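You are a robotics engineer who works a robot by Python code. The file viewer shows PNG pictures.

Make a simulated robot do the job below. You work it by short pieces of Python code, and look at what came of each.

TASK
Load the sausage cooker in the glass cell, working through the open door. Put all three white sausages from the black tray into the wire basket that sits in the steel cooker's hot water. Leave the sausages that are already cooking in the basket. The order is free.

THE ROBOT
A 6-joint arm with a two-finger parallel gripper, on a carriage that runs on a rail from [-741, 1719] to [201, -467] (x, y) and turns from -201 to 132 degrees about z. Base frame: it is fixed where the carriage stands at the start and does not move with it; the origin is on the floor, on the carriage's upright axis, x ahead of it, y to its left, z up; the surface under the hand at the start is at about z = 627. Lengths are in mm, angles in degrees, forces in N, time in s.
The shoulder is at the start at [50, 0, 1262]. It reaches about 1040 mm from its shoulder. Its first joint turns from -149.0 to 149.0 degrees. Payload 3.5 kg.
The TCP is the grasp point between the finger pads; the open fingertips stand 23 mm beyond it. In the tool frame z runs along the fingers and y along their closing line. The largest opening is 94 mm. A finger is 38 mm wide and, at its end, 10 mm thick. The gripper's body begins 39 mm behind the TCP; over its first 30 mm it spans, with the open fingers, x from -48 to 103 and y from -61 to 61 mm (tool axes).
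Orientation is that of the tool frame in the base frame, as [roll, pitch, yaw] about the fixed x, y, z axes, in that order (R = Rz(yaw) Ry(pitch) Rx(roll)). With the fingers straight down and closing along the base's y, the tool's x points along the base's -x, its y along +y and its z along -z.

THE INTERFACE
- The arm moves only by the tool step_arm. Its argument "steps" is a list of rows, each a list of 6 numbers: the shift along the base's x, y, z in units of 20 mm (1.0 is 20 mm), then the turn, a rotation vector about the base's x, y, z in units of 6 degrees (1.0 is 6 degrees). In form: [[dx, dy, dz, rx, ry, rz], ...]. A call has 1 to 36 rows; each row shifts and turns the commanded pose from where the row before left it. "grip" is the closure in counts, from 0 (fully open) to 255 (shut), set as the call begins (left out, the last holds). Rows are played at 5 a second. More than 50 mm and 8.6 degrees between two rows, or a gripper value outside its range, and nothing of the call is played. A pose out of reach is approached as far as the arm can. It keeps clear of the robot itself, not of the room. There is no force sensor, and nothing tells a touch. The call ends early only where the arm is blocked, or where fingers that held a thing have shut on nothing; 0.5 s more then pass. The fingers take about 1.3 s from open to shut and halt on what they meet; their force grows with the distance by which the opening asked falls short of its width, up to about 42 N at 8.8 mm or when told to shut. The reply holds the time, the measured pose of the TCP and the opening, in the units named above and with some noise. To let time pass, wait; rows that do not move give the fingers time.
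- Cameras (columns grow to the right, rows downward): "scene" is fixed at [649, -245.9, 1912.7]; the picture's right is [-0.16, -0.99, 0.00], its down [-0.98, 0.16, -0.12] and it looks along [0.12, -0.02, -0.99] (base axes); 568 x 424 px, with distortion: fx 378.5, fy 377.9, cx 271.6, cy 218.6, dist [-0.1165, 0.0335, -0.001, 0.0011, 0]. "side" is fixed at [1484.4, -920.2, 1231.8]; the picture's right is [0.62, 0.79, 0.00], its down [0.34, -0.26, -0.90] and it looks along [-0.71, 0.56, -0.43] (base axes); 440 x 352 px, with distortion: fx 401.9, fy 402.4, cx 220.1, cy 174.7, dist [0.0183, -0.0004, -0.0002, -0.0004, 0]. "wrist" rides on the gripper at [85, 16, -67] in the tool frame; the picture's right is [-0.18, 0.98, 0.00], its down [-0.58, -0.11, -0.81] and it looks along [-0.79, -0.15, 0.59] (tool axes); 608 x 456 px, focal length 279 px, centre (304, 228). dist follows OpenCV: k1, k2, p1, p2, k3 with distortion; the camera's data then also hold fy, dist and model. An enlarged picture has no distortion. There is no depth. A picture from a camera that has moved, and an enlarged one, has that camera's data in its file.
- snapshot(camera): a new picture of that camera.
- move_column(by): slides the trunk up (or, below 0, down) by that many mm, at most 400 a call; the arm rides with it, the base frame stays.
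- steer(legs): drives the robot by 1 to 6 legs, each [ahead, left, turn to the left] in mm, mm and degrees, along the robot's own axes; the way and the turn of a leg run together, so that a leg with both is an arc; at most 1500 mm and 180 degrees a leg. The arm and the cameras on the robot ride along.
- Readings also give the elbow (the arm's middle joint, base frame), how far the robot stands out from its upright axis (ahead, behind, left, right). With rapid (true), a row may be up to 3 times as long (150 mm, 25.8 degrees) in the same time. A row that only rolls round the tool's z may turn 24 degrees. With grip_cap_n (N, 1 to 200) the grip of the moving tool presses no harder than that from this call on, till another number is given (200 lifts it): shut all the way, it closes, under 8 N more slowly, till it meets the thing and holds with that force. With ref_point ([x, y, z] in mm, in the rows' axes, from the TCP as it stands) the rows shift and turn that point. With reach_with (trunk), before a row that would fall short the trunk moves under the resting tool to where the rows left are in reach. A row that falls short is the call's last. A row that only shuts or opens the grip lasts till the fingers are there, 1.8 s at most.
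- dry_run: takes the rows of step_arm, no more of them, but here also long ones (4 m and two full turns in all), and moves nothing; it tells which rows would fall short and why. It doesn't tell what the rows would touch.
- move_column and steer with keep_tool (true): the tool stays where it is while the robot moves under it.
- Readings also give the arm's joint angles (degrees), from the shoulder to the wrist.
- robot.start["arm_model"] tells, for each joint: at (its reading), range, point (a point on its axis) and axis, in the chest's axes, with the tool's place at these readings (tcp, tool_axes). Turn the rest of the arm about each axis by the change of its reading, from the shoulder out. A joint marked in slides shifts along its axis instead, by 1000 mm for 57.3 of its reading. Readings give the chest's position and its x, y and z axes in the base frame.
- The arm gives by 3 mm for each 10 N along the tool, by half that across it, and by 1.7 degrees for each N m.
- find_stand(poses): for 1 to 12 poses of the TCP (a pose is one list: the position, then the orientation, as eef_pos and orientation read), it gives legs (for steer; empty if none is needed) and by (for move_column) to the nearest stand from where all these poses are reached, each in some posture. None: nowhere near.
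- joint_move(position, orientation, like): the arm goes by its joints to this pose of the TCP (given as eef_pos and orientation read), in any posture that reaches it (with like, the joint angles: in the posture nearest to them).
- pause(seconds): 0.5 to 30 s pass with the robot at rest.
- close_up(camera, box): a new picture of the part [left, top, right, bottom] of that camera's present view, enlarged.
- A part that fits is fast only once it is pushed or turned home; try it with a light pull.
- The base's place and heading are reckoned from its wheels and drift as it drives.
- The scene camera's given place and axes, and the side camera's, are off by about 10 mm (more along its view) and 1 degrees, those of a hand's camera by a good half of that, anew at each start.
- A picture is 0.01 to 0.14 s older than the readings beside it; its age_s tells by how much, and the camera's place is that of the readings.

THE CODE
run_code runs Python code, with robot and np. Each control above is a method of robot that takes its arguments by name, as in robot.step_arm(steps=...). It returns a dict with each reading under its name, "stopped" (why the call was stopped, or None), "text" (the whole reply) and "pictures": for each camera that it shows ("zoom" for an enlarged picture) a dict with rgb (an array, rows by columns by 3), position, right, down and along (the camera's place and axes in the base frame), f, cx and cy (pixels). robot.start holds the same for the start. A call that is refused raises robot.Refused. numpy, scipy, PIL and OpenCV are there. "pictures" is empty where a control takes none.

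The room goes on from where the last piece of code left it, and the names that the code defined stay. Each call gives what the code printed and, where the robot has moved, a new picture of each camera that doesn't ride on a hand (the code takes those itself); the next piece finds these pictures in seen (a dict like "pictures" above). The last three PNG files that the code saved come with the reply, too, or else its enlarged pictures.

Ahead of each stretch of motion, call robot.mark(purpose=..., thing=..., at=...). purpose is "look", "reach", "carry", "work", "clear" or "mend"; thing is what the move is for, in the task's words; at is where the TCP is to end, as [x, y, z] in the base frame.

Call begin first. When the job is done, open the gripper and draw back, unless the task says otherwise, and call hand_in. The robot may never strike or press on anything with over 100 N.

Request:
begin()

```text
The code runs in /workdir/runs/start0.
time_s: 0.0
eef_pos: [584.5, -21.8, 1090.1]
orientation: [-180.0, 0.1, -180.0]
width: 94.0
joint angles: [2.4, 0.0, 3.9, 3.9, 0.0, -90.0, -2.4]
elbow: [482.9, -18.5, 1262.5]
trunk travel left (down, up): [-787.0, 183.0]
robot x, y, heading: [0.3, -0.6, 0.0]
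stands out: [632.0, 936.0, 1960.0, 708.0]
chest position: [0.8, -0.3, 1262.3]
chest axes: [[1.0, 0.0, 0.0], [0.0, 1.0, 0.0], [0.0, 0.0, 1.0]]
at 0 s; pictures: scene, side
```

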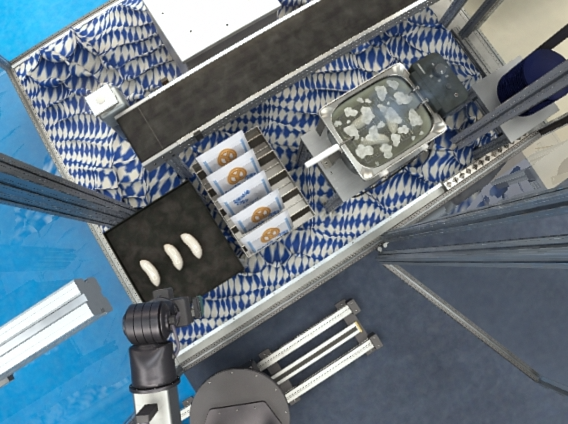

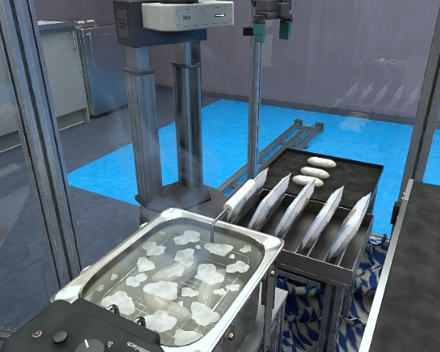

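```python
import json
s=robot.start
print({k:v for k,v in s.items() if k not in('pictures',)})
for k,p in s['pictures'].items():
    print(k,{a:b for a,b in p.items() if a!='rgb'})
from PIL import Image
w=robot.snapshot(camera='wrist')
p=w['pictures']['wrist']; print({a:b for a,b in p.items() if a!='rgb'})
Image.fromarray(p['rgb']).save('w.png')
z=robot.close_up(camera='scene',box=[95,175,255,315]); p=z['pictures']['zoom']; print({a:b for a,b in p.items() if a!='rgb'},p['rgb'].shape)
Image.fromarray(p['rgb']).save('z1.png'); Z1=p
z=robot.close_up(camera='scene',box=[290,40,490,210]); p=z['pictures']['zoom']; Z2=p
Image.fromarray(p['rgb']).save('z2.png')
```

```text
{'stopped': None, 'text': 'time_s: 0.0\neef_pos: [584.5, -21.8, 1090.1]\norientation: [-180.0, 0.1, -180.0]\nwidth: 94.0\njoint angles: [2.4, 0.0, 3.9, 3.9, 0.0, -90.0, -2.4]\nelbow: [482.9, -18.5, 1262.5]\ntrunk travel left (down, up): [-787.0, 183.0]\nrobot x, y, heading: [0.3, -0.6, 0.0]\nstands out: [632.0, 936.0, 1960.0, 708.0]\nchest position: [0.8, -0.3, 1262.3]\nchest axes: [[1.0, 0.0, 0.0], [0.0, 1.0, 0.0], [0.0, 0.0, 1.0]]', 'time_s': 0.0, 'eef_pos': [584.5, -21.8, 1090.1], 'orientation': [-180.0, 0.1, -180.0], 'width': 94.0, 'joint angles': [2.4, 0.0, 3.9, 3.9, 0.0, -90.0, -2.4], 'elbow': [482.9, -18.5, 1262.5], 'trunk travel left (down, up)': [-787.0, 183.0], 'robot x, y, heading': [0.3, -0.6, 0.0], 'stands out': [632.0, 936.0, 1960.0, 708.0], 'chest position': [0.8, -0.3, 1262.3], 'chest axes': [[1.0, 0.0, 0.0], [0.0, 1.0, 0.0], [0.0, 0.0, 1.0]], 'arm_model': {'at': [2.38, 0.0, 3.85, 3.85, 0.0, -90.0, -2.38], 'range': [[-147.0, 147.0], [0.0, 0.0], [0.0, 14.0], [0.0, 14.0], [-164.0, 164.0], [-115.0, 115.0], [-172.0, 172.0]], 'point': [[50.0, 0.0, -110.0], [50.0, 0.0, 0.0], [397.0, -14.4, 0.0], [484.1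, -18.0, 0.0], [484.1, -18.0, 0.0], [584.0, -22.2, 0.0], [584.0, -22.2, -65.0]], 'axis': [[0.0, 0.0, -1.0], [0.0, 0.0, 0.0], [0.9991, -0.0415, 0.0], [0.9991, -0.0415, 0.0], [0.9991, -0.0415, 0.0], [-0.0415, -0.9991, 0.0001], [0.0, -0.0001, -1.0]], 'slides': [False, False, True, True, False, False, False], 'tcp': [584.0, -22.2, -172.0], 'tool_axes': [[-1.0, 0.0, 0.0], [0.0, 1.0, -0.0001], [0.0, -0.0001, -1.0]]}}
scene {'position': array([ 649. , -245.9, 1912.7]), 'right': array([-0.1584, -0.9874,  0.    ]), 'down': array([-0.9802,  0.1572, -0.1208]), 'along': array([ 0.1192, -0.0191, -0.9927]), 'f': 378.5, 'cx': 271.6, 'cy': 218.6, 'fy': 377.9, 'dist': array([-0.1165,  0.0335, -0.001 ,  0.0011,  0.    ]), 'model': 'radial', 'age_s': 0.081}
wrist {'position': array([ 499.5,   -6.6, 1156.3]), 'right': array([ 0.184 ,  0.9829, -0.0012]), 'down': array([ 0.5811, -0.1078,  0.8066]), 'along': array([ 0.7927, -0.1491, -0.591 ]), 'f': 279.0, 'cx': 304.0, 'cy': 228.0, 'age_s': 0.067}
side {'position': array([1484.4, -920.2, 1231.8]), 'right': array([0.6168, 0.7871, 0.    ]), 'down': array([ 0.3376, -0.2645, -0.9034]), 'along': array([-0.7111,  0.5572, -0.4289]), 'f': 401.9, 'cx': 220.1, 'cy': 174.7, 'fy': 402.4, 'dist': array([ 0.0183, -0.0004, -0.0002, -0.0004,  0.    ]), 'model': 'radial', 'age_s': 0.065}
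{'position': array([ 499.5,   -6.6, 1156.3]), 'right': array([ 0.184 ,  0.9829, -0.0012]), 'down': array([ 0.5811, -0.1078,  0.8066]), 'along': array([ 0.7927, -0.1491, -0.591 ]), 'f': 279.0, 'cx': 304.0, 'cy': 228.0, 'age_s': 0.067}
{'position': array([ 649. , -245.9, 1912.7]), 'right': array([-0.1584, -0.9874,  0.    ]), 'down': array([-0.9802,  0.1572, -0.1208]), 'along': array([ 0.1192, -0.0191, -0.9927]), 'f': 1100.7, 'cx': 574.1, 'cy': 130.3, 'age_s': 0.081} (421, 568, 3)
at 0 s; pictures: w.png, z1.png, z2.png
```

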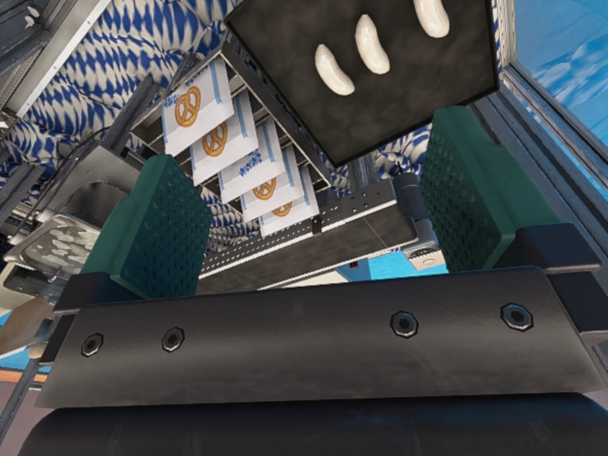

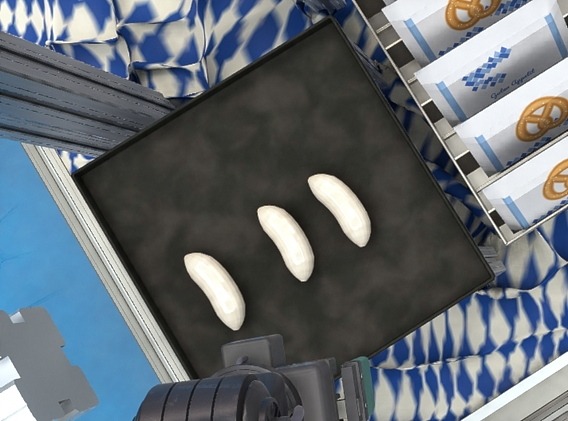

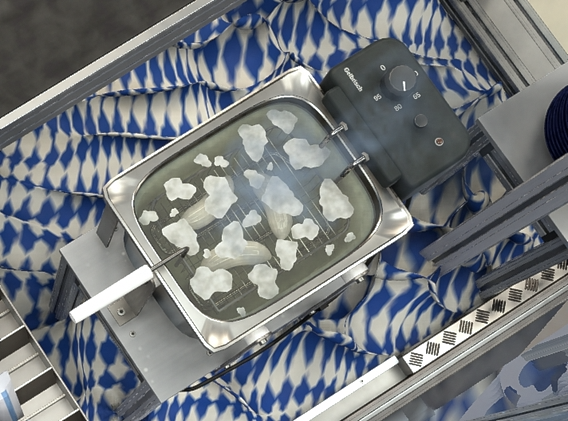

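```python
S0=robot.start['pictures']; W0=w['pictures']['wrist']
def cu(cam,box,name,scale=1):
    p=robot.close_up(camera=cam,box=box)['pictures']['zoom']
    im=Image.fromarray(p['rgb'])
    if scale!=1: im=im.resize((int(im.width*scale),int(im.height*scale)),Image.LANCZOS)
    im.save(name); print(name,p['rgb'].shape,p['f'],p['cx'],p['cy']); return p
Z3=cu('scene',[315,60,455,190],'z3.png',2)
Z4=cu('side',[40,170,300,352],'z4.png',2)
Z5=cu('side',[250,130,400,250],'z5.png',2)
```

```text
z3.png (421, 568, 3) 1161.9 -76.7 509.1
z4.png (351, 440, 3) 682.0 304.3 49.6
z5.png (351, 440, 3) 1176.4 -86.4 130.6
at 0 s; pictures: z3.png, z4.png, z5.png
```

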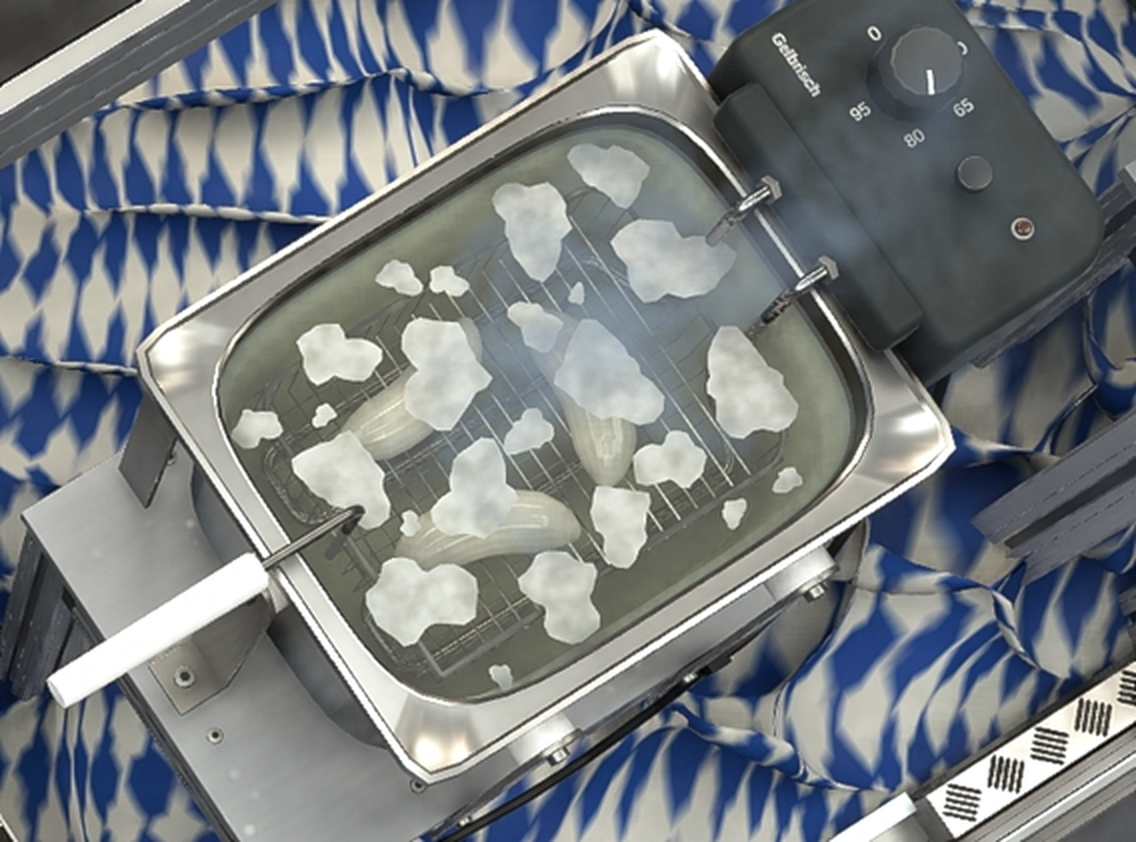

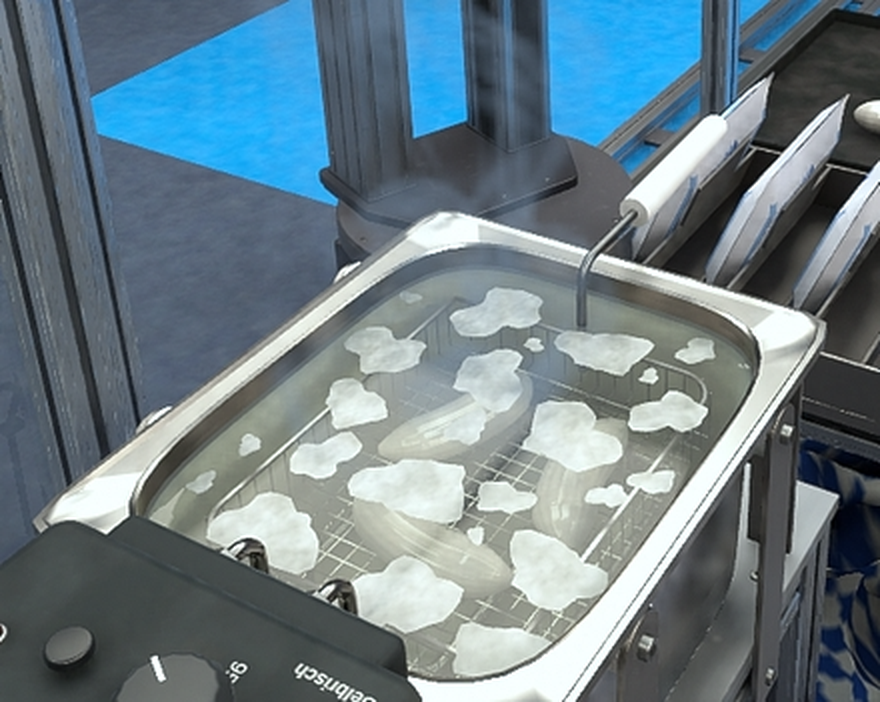

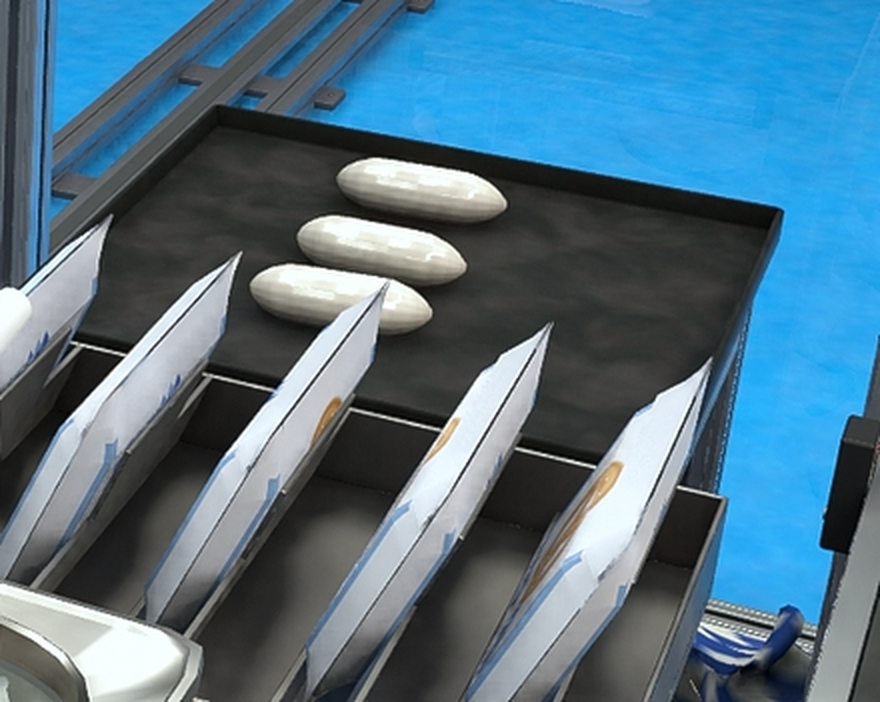

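```python
Z6=cu('scene',[0,0,568,424],'z6.png',2)
Z7=cu('side',[0,0,440,352],'z7.png',2.5)
Image.fromarray(W0['rgb']).resize((1216,912),Image.LANCZOS).save('w.png')
```

```text
z6.png (421, 568, 3) 343.1 271.7 216.6
z7.png (351, 440, 3) 402.4 219.8 173.9
at 0 s; pictures: z6.png, z7.png, w.png
```

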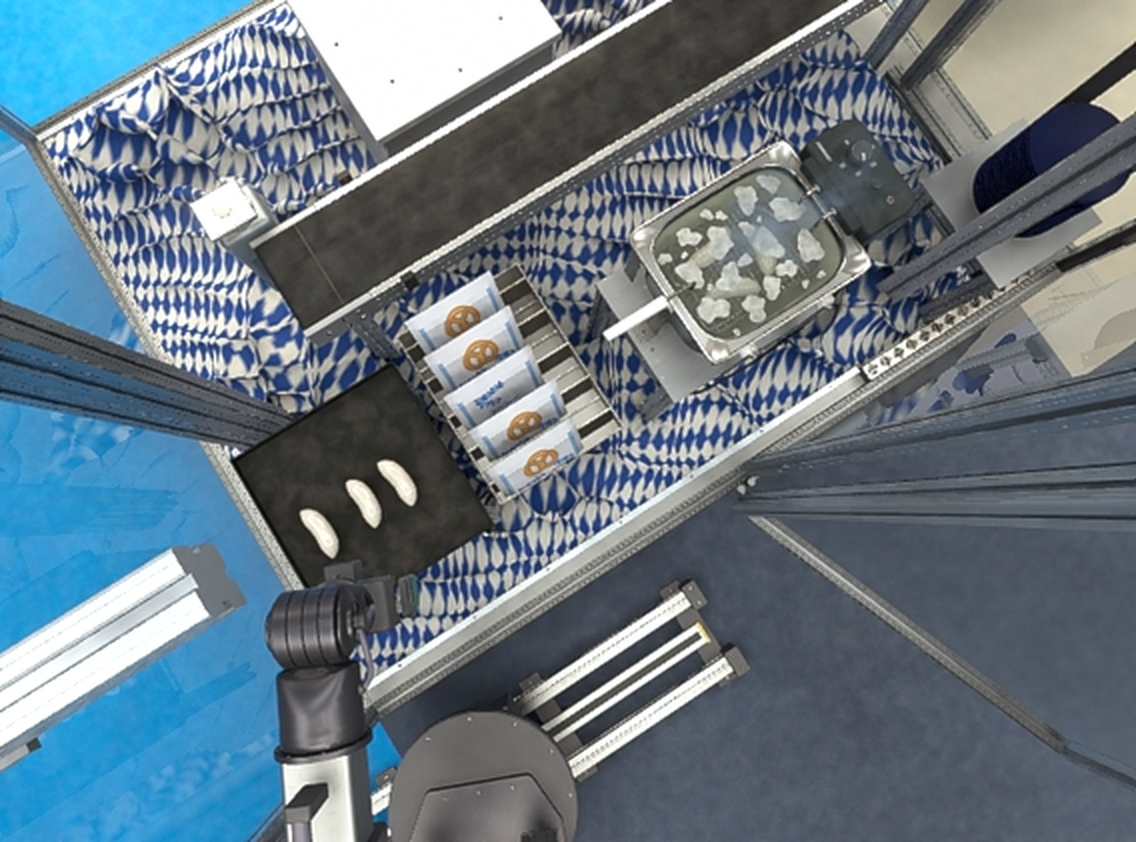

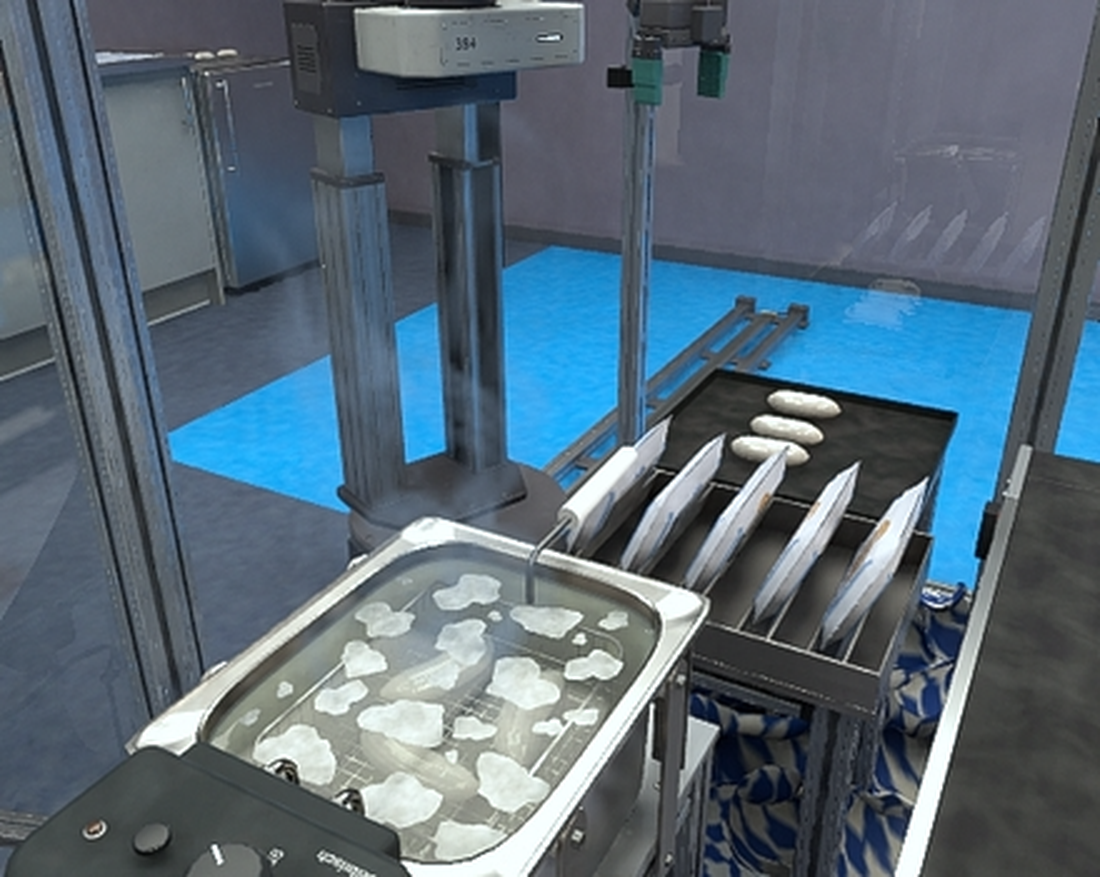

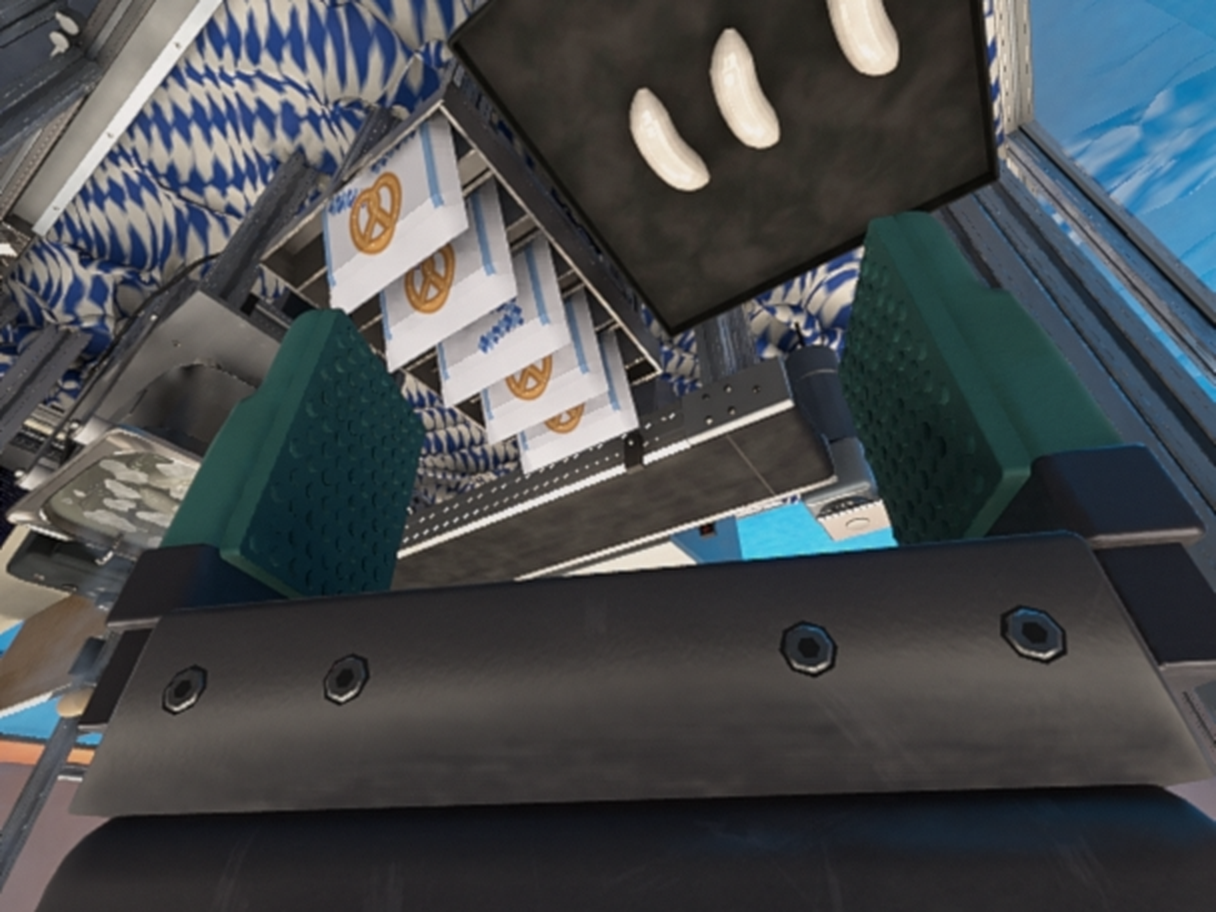

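```python
import cv2
np.set_printoptions(precision=1,suppress=True)
def ray(p,u,v,sc=1):
    u=(u+0.5)/sc-0.5; v=(v+0.5)/sc-0.5
    if 'dist' in p:
        K=np.array([[p['f'],0,p['cx']],[0,p.get('fy',p['f']),p['cy']],[0,0,1]])
        x,y=cv2.undistortPoints(np.array([[[u,v]]],float),K,np.array(p['dist']))[0,0]
    else: x=(u-p['cx'])/p['f']; y=(v-p['cy'])/p['f']
    d=np.array(p['along'])+x*np.array(p['right'])+y*np.array(p['down'])
    return np.array(p['position'],float),d/np.linalg.norm(d)
def tri(*rs):
    A=np.zeros((3,3));b=np.zeros(3)
    for o,d in rs:
        M=np.eye(3)-np.outer(d,d);A+=M;b+=M@o
    X=np.linalg.solve(A,b)
    return X,np.array([np.linalg.norm(np.cross(X-o,d)) for o,d in rs])
def onz(r,z):
    o,d=r; return o+d*(z-o[2])/d[2]
def proj(p,X,sc=1):
    q=np.array(X,float)-p['position']; x=q@p['right']/(q@p['along']); y=q@p['down']/(q@p['along'])
    if 'dist' in p:
        k1,k2,p1,p2,k3=p['dist']; r2=x*x+y*y; f=1+k1*r2+k2*r2*r2
        x,y=x*f+2*p1*x*y+p2*(r2+2*x*x), y*f+p1*(r2+2*y*y)+2*p2*x*y
    return (np.array([p['f']*x+p['cx'],p.get('fy',p['f'])*y+p['cy']])+0.5)*sc-0.5
pts={
'A near tip':[(Z1,363,246,1),(Z5,250,287,2),(W0,642,88,2)],
'A far tip':[(Z1,310,178,1),(Z5,432,313,2),(W0,708,183,2)],
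'B near tip':[(Z1,304,281,1),(Z5,297,236,2),(W0,731,29,2)],
'B far tip':[(Z1,260,208,1),(Z5,467,267,2),(W0,774,144,2)],
'C near tip':[(Z1,237,330,1),(Z5,337,179,2)],
'C far tip':[(Z1,186,256,1),(Z5,508,204,2),(W0,890,71,2)],
'tray far-left':[(Z1,73,176,1),(Z5,782,208,2),(W0,998,177,2)],
'tray far-right':[(Z1,333,15,1),(W0,672,335,2)],
'tray near-right':[(Z1,496,278,1),(W0,449,41,2)],
'cooker c1 (left far)':[(Z3,138,358,2),(Z4,822,318,2)],
'cooker c2 (left near)':[(Z3,428,780,2),(Z4,440,212,2)],
'cooker c3 (right near)':[(Z3,952,445,2),(Z4,37,523,2)],
'handle end':[(Z3,56,694,2),(Z4,718,122,2)],
'handle start':[(Z3,260,570,2),(Z4,634,210,2)],
'handle in water':[(Z3,352,520,2),(Z4,582,325,2)],
'knob small':[(Z3,974,172,2),(Z4,68,645,2)],
'foam a':[(Z3,788,480,2),(Z4,200,482,2)],
'foam b':[(Z3,734,513,2),(Z4,249,444,2)],
'foam c':[(Z3,501,677,2),(Z4,410,297,2)],
'foam d':[(Z3,324,415,2),(Z4,649,376,2)],
'foam e':[(Z3,577,293,2),(Z4,476,535,2)],
'foam f':[(Z3,410,523,2),(Z4,534,345,2)],
'saus1 tip':[(Z3,582,533,2),(Z4,379,450,2)],
'saus2 tip':[(Z3,610,487,2),(Z4,352,497,2)],
'basket corner':[(Z3,437,676,2),(Z4,457,298,2)],
'bag5 corner':[(Z6,405,321,2),(Z5,711,358,2)],
'bag1 corner':[(Z6,489,468,2),(Z5,111,215,2),(W0,467,228,2)],
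}
T={}
for k,v in pts.items():
    X,e=tri(*[ray(*a) for a in v]); T[k]=X
    print(k,X,e, '' if len(v)<3 else [tri(ray(*v[i]),ray(*v[j]))[0] for i,j in((0,1),(0,2),(1,2))])
```

```text
A near tip [699.3 -11.5 652.9] [ 8.1  5.7 11.5] [array([706.8, -13.4, 660.2]), array([705.7, -10.3, 614.7]), array([693.5,  -9.6, 652.4])]
A far tip [786.4  37.6 654.6] [ 7.2  6.4 11.1] [array([792.7,  35.5, 662.9]), array([796.2,  40.8, 618.7]), array([781.3,  39.3, 654.3])]
B near tip [671.2  59.3 654. ] [ 7.5  5.2 10.7] [array([678.3,  57.3, 660.8]), array([678. ,  66. , 606.6]), array([666.1,  60.8, 653.5])]
B far tip [762.   97.  655.5] [ 6.6  7.1 11.9] [array([768.1,  96. , 663.2]), array([771.2, 103.4, 616.5]), array([757.6,  97.6, 655.2])]
C near tip [636.7 139.1 660.7] [0.3 0.3] 
C far tip [721.9 185.6 655.7] [ 6.1  7.7 12.6] [array([727.8, 185.3, 663.2]), array([731. , 199.3, 607.7]), array([718.4, 185.2, 655.5])]
tray far-left [831.  301.9 656.5] [ 7.7  9.2 14.7] [array([836.9, 299.3, 667.6]), array([846.8, 322.7, 607. ]), array([826.5, 301.3, 656.1])]
tray far-right [986.8 -11.6 615.5] [5.1 5.1] 
tray near-right [ 641.9 -158.1  626.8] [7. 7.] 
cooker c1 (left far) [1080.4 -460.2  818.4] [0.4 0.4] 
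cooker c2 (left near) [ 852.5 -559.4  814.7] [2.9 2.9] 
cooker c3 (right near) [ 975.6 -839.8  818.3] [5.4 5.4] 
handle end [ 914.1 -386.8  846.7] [1.2 1.2] 
handle start [ 959.9 -493.2  841.1] [1.6 1.6] 
handle in water [ 988.5 -551.8  803. ] [1.2 1.2] 
knob small [1094.  -858.   859.2] [4.3 4.3] 
foam a [ 975.7 -767.   801.3] [3.6 3.6] 
foam b [ 963.7 -737.4  800.5] [3.8 3.8] 
foam c [ 900.3 -609.4  798.8] [2.6 2.6] 
foam d [1044.1 -549.4  800.7] [0.3 0.3] 
foam e [1086.4 -684.4  802.7] [1.5 1.5] 
foam f [ 983.5 -580.6  799.8] [1.4 1.4] 
saus1 tip [ 973.9 -673.4  770.5] [2.8 2.8] 
saus2 tip [ 994.8 -696.8  766.7] [0.6 0.6] 
basket corner [ 907.3 -581.8  790.3] [1.7 1.7] 
bag5 corner [1015.4  -65.   761.1] [3.9 3.9] 
bag1 corner [ 736.7 -163.4  750.7] [ 9.4  7.1 11.9] [array([ 745.4, -166.9,  760.2]), array([ 743.6, -169.5,  722.1]), array([ 728.1, -157.6,  751.2])]
at 0 s; pictures: none, as the robot has not moved
```

```python
Z8=cu('side',[230,0,310,60],'z8.png',2)
Z9=cu('scene',[110,275,230,365],'z9.png',2)
Z10=cu('scene',[350,120,568,300],'z10.png',2)
print(proj(Z8,[584.5,-21.8-52,1067],2),proj(Z8,[584.5,-21.8+52,1067],2))
print(proj(Z9,[584.5,-21.8-52,1067],2),proj(Z9,[584.5,-21.8+52,1067],2))
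```

```text
z8.png (351, 440, 3) 2215.4 -54.8 969.5
z9.png (421, 568, 3) 1659.6 744.6 -249.0
z10.png (421, 568, 3) 824.2 -144.1 230.1
[307.5 519.8] [580.4 487.9]
[849.9 273.4] [436.  340.9]
at 0 s; pictures: z8.png, z9.png, z10.png
```

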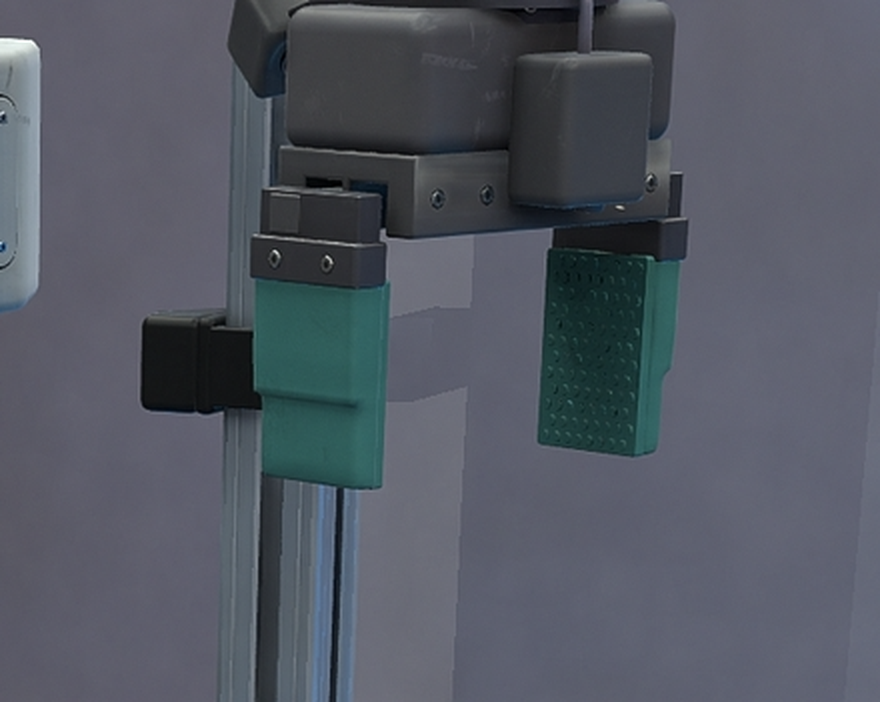

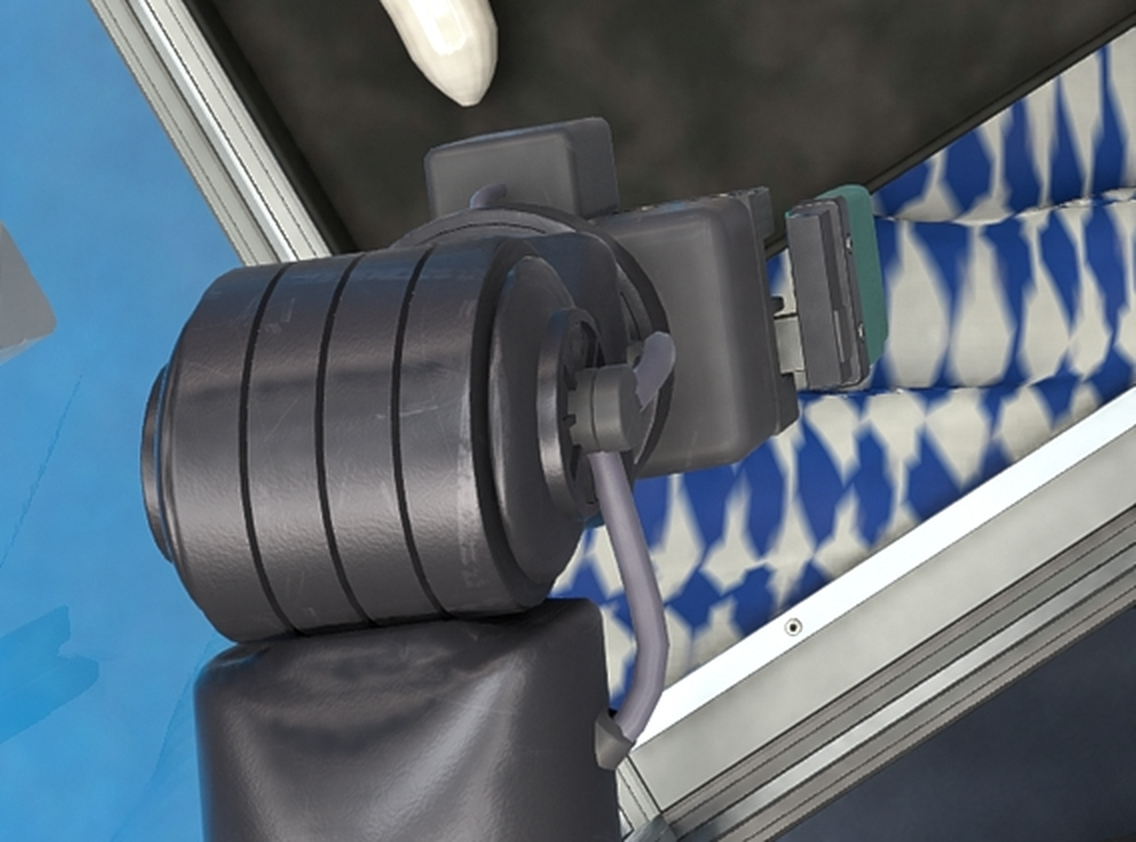

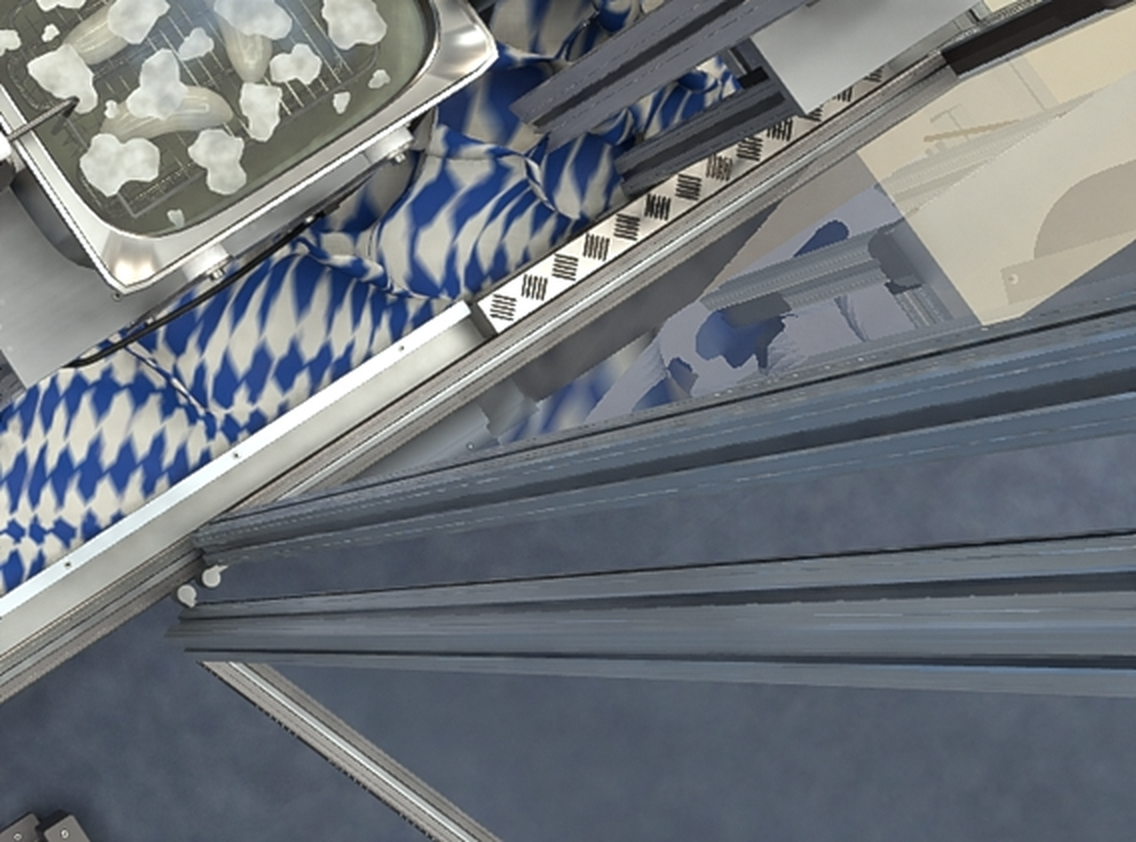

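```python
Z11=cu('wrist',[90,140,250,300],'z11.png',2)
Z12=cu('wrist',[400,90,580,280],'z12.png',2)
Z13=cu('wrist',[210,0,520,180],'z13.png',2)
for Zp,sg in((Z11,-1),(Z12,1)):
  for dx,dy in((-19,47),(-19,57),(19,47)):
    print(sg,dx,dy,proj(Zp,[584.5+dx,-21.8+sg*dy,1067],2))
print(Z11['position'],Z12['position'],Z13['position'])
```

```text
z11.png (456, 608, 3) 795.1 685.9 250.8
z12.png (456, 608, 3) 669.6 -121.6 331.2
z13.png (456, 608, 3) 547.2 184.4 447.2
-1 -19 47 [692.6 127.1]
-1 -19 57 [566.4 146.7]
-1 19 47 [911.2 448.3]
1 -19 47 [337.9 167.7]
1 -19 57 [479.8 145.7]
1 19 47 [275.6 508.7]
[ 499.5   -6.6 1156.3] [ 499.5   -6.6 1156.3] [ 499.5   -6.6 1156.3]
at 0 s; pictures: z11.png, z12.png, z13.png
```

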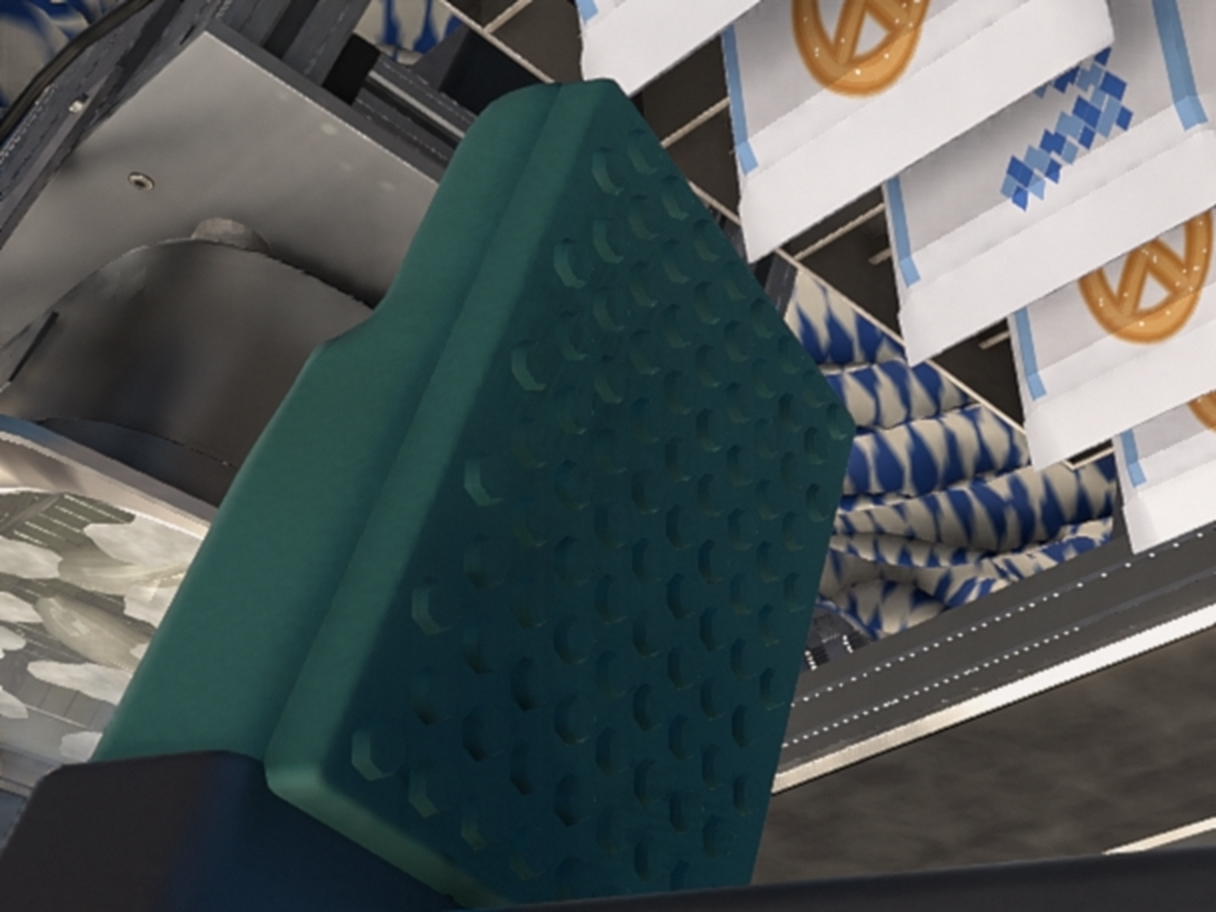

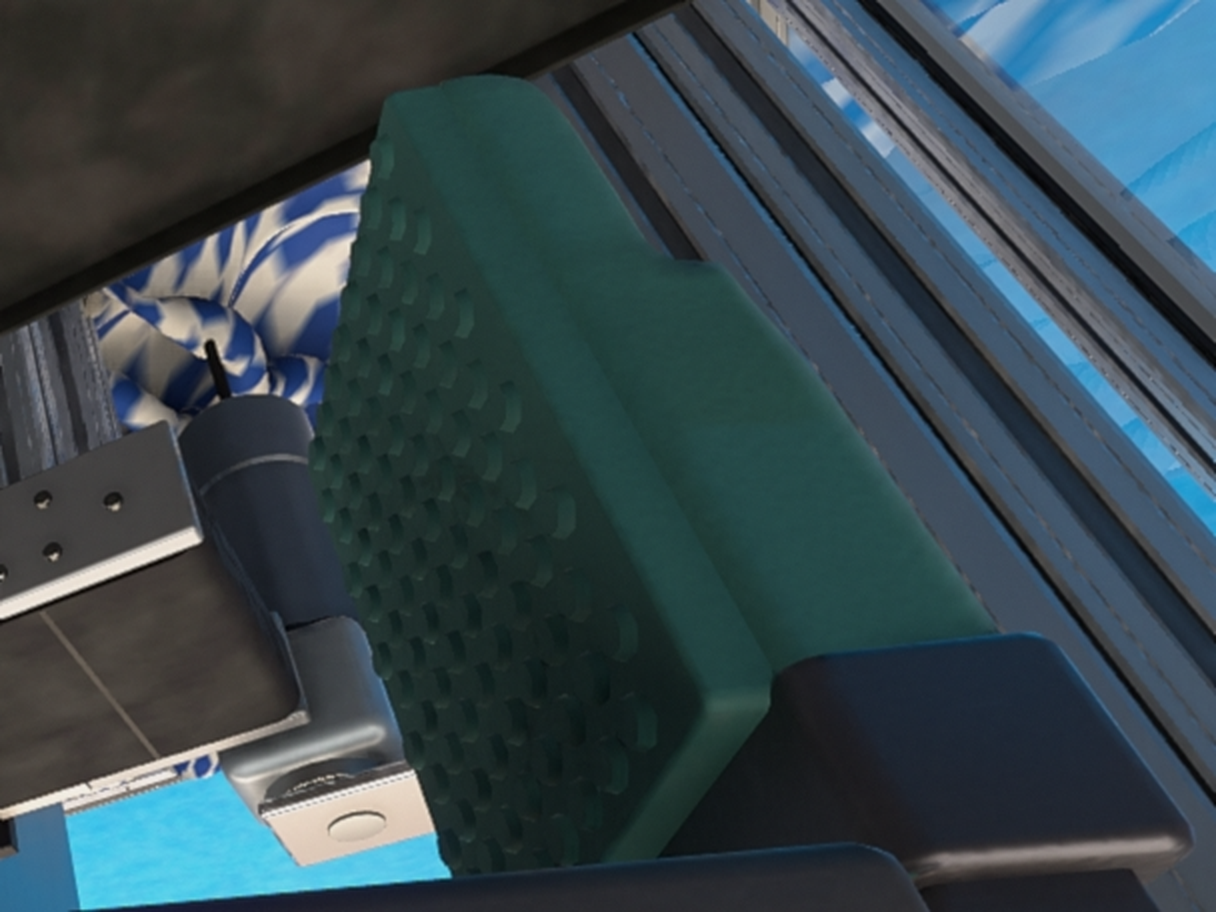

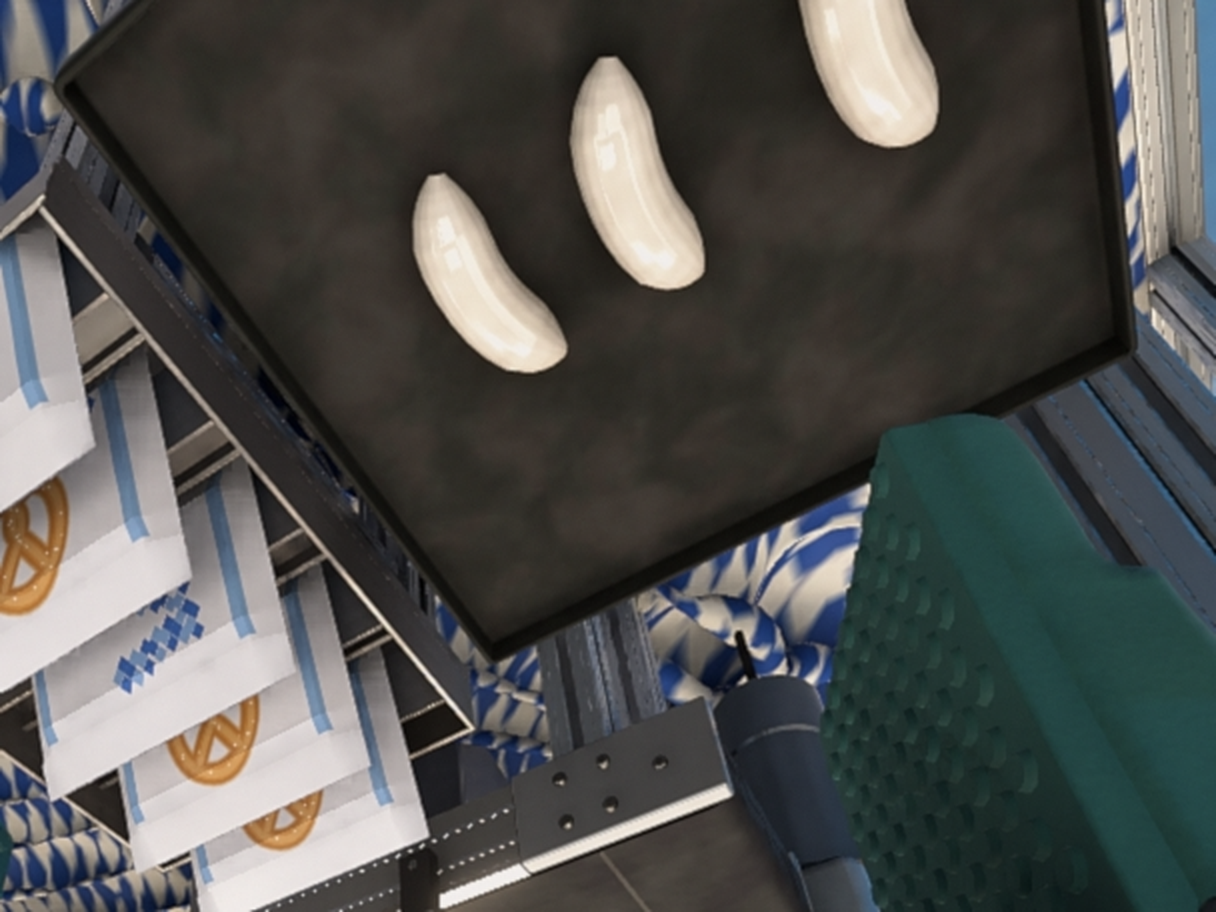

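```python
from scipy.optimize import least_squares
from scipy.spatial.transform import Rotation as Ro
def camname(p):
    if np.allclose(p['position'],S0['scene']['position'],atol=1): return 'scene'
    if np.allclose(p['position'],S0['side']['position'],atol=1): return 'side'
    return 'wrist'
def corr(p,c):
    B=np.array([p['right'],p['down'],p['along']]).T
    B2=B@Ro.from_rotvec(np.radians(c[3:])).as_matrix()
    q=dict(p); q['position']=p['position']+B@c[:3]; q['right'],q['down'],q['along']=B2.T
    return q
pts['A near tip'][2]=(Z13,436,174,2); pts['A far tip'][2]=(Z13,566,355,2)
pts['B near tip'][2]=(Z13,609,57,2); pts['B far tip'][2]=(Z13,699,277,2)
pts['C far tip'][2]=(Z13,928,135,2)
pts['tray far-left'][2]=(Z13,1136,352,2); pts['tray far-right'][1]=(Z13,493,661,2); pts['tray near-right'][1]=(Z13,55,84,2)
pts['bag1 corner'][2]=(Z13,94,447,2)
pts['bag5 corner'].append((Z13,430,838,2))
pts['bag2 corner']=[(Z1,454,127,1),(Z5,241,252,2),(Z13,190,580,2)]
pts['bag3 corner']=[(Z1,414,71,1),(Z5,389,282,2),(Z13,294,675,2)]
pts['bag4 corner']=[(Z1,381,10,1),(Z5,552,322,2),(Z13,368,769,2)]
pts['bag1 corner'][0]=(Z1,481,190,1)
pts['rack far-left']=[(Z6,396,341,2),(Z5,726,497,2),(Z13,473,730,2)]
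pts['rack near-left']=[(Z1,508,245,1),(Z13,43,202,2)]
pts['plate screw']=[(Z3,417,786,2),(Z11,141,181,2)]
pts['plate corner']=[(Z2,163,406,1),(Z11,207,32,2)]
x0,y0,zt=584.3,-22.0,1067.1
ctrl=[([x0-19,y0-57,zt],(Z8,262,475,2)),([x0+19,y0-57,zt],(Z8,360,490,2)),([x0+19,y0-47,zt],(Z8,384,487,2)),
([x0-19,y0+47,zt],(Z8,537,443,2)),([x0+19,y0+47,zt],(Z8,636,457,2)),([x0+19,y0+57,zt],(Z8,659,454,2)),
([x0-19,y0-47,zt],(Z11,615,77,2)),([x0+19,y0-47,zt],(Z11,857,425,2)),([x0-19,y0+47,zt],(Z12,385,94,2)),([x0+19,y0+47,zt],(Z12,309,462,2)),
([x0+19,y0-57,zt],(Z9,866,183,2)),([x0-19,y0-57,zt],(Z9,890,338,2))]
CI={'scene':0,'side':1,'wrist':2}
def BA(pts,ctrl,zfix={},verbose=True):
    names=list(pts)
    X0=np.array([tri(*[ray(*a) for a in pts[k]])[0] for k in names])
    def res(v):
        C=v[:18].reshape(3,6); X=v[18:].reshape(-1,3); r=[]
        for i,sg in enumerate(([7,7,14,.7,.7,.7],[7,7,14,.7,.7,.7],[4,4,8,.4,.4,.4])): r+=list(C[i]/sg)
        for k,x in zip(names,X):
            for p,u,w_,sc in pts[k]:
                sg=(4 if 'tip' in k else 2)*sc/2
                r+=list((proj(corr(p,C[CI[camname(p)]]),x,sc)-[u,w_])/sg)
            if k in zfix: r.append((x[2]-zfix[k][0])/zfix[k][1])
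        for x,(p,u,w_,sc) in ctrl:
            r+=list((proj(corr(p,C[CI[camname(p)]]),x,sc)-[u,w_])/(8 if camname(p)=='wrist' else 4))
        for grp in (['foam a','foam b','foam c','foam d','foam e','foam f'],['tray far-left','tray far-right','tray near-right']):
            zz=np.array([X[names.index(g)][2] for g in grp]); r+=list((zz-zz.mean())/1.5)
        return np.array(r)
    s=least_squares(res,np.r_[np.zeros(18),X0.ravel()],loss='soft_l1')
    C=s.x[:18].reshape(3,6); X=dict(zip(names,s.x[18:].reshape(-1,3)))
    print(np.array2string(C,precision=2),s.cost)
    if verbose:
      for k in names: print(k,X[k],[np.round(proj(corr(p,C[CI[camname(p)]]),X[k],sc)-[u,w_],1).tolist() for p,u,w_,sc in pts[k]])
      for x,(p,u,w_,sc) in ctrl: print(camname(p),proj(corr(p,C[CI[camname(p)]]),x,sc)-[u,w_])
    return C,X
C,X=BA(pts,ctrl)
def cc(p): return corr(p,C[CI[camname(p)]])
```

```text
[[-9.17  1.19 20.01 -0.45  0.34  0.21]
 [-0.62 -3.12 -0.74 -0.56 -0.25  0.24]
 [-0.27  1.67  9.18  0.02  0.43  0.36]] 25.086289613592875
A near tip [699.  -11.5 644.6] [[0.6, 0.6], [1.6, -0.1], [-0.0, 0.1]]
A far tip [784.8  38.  646.4] [[-0.7, 0.5], [-0.5, 0.7], [-0.6, 0.9]]
B near tip [671.2  59.1 645.3] [[0.7, 0.4], [2.5, -0.4], [-0.3, -0.3]]
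B far tip [760.5  97.8 646.7] [[-0.4, 0.3], [-1.5, 0.9], [0.4, 1.1]]
C near tip [629.8 140.6 644.6] [[0.4, 0.3], [1.2, -0.1]]
C far tip [721.1 185.8 646.9] [[0.3, -0.3], [-1.6, 0.6], [1.3, 0.5]]
tray far-left [831.  300.1 649.1] [[-0.2, -0.4], [-1.4, 3.2], [0.6, -0.0]]
tray far-right [966.7 -13.6 646.5] [[-0.8, 0.6], [-1.6, 1.8]]
tray near-right [ 640.  -152.7  647.1] [[-0.5, 0.2], [-0.6, 0.3]]
cooker c1 (left far) [1069.8 -455.3  804.8] [[-0.9, -0.6], [-1.3, 0.1]]
cooker c2 (left near) [ 841.5 -555.9  802.5] [[-0.3, -0.1], [-0.5, -0.0]]
cooker c3 (right near) [ 963.  -838.7  804. ] [[-0.9, -0.2], [-0.8, -0.2]]
handle end [ 904.  -382.8  835.1] [[-0.8, -0.5], [-1.4, 0.0]]
handle start [ 948.9 -488.8  829. ] [[-1.0, -0.5], [-1.6, -0.0]]
handle in water [ 977.2 -547.7  789.5] [[-0.1, -0.1], [-0.2, -0.0]]
knob small [1081.2 -856.7  843.7] [[0.3, 0.1], [0.3, 0.1]]
foam a [ 963.2 -765.   786.7] [[0.5, 0.3], [0.5, 0.3]]
foam b [ 951.4 -735.   786.4] [[-0.3, -0.1], [-0.3, -0.1]]
foam c [ 888.8 -606.   786. ] [[0.3, -0.1], [0.2, -0.4]]
foam d [1032.9 -545.   786.5] [[0.1, 0.1], [0.1, 0.1]]
foam e [1074.4 -680.8  786.8] [[-0.1, 0.2], [-0.0, 0.2]]
foam f [ 972.1 -576.7  786.2] [[0.1, -0.0], [0.1, -0.2]]
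saus1 tip [ 961.9 -670.7  755.7] [[-0.4, -0.2], [-0.5, -0.1]]
saus2 tip [ 983.1 -694.   751.5] [[5.5, 1.4], [7.4, 0.4]]
basket corner [ 896.  -578.2  777.1] [[0.9, 0.4], [1.3, 0.1]]
bag5 corner [1005.3  -61.   745.2] [[0.2, 2.5], [0.6, -0.1], [-0.6, -0.1]]
bag1 corner [ 733.2 -159.4  744.3] [[1.0, 0.0], [1.0, -0.4], [0.4, -0.4]]
bag2 corner [ 803.  -141.5  744.7] [[0.8, 0.2], [0.3, -0.1], [0.9, 0.1]]
bag3 corner [ 867.9 -109.3  743.9] [[1.5, 0.9], [2.6, -0.1], [0.2, 0.2]]
bag4 corner [939.8 -84.8 744.5] [[1.6, -0.5], [0.5, -1.0], [1.2, -1.7]]
rack far-left [1006.3  -29.1  662.2] [[0.7, -2.9], [-1.0, 0.2], [1.5, 0.4]]
rack near-left [ 674.9 -171.9  655.4] [[-0.8, -0.7], [-1.1, -0.5]]
plate screw [ 866.  -596.1  644.3] [[0.8, 1.0], [0.6, 0.4]]
plate corner [ 806.5 -515.1  641.3] [[-1.4, -3.2], [-1.0, -0.6]]
side [-0.9  0.6]
side [-1.2  1.1]
side [2.5 0.6]
side [-1.6 -1.1]
side [-1.4 -1. ]
side [ 0.8 -1.3]
wrist [ 0.2 -5.1]
wrist [9.1 3.3]
wrist [-2.8 -3.3]
wrist [-5.9 13.8]
scene [-0.6 -0.6]
scene [-2.5  1.2]
at 0 s; pictures: none, as the robot has not moved
```

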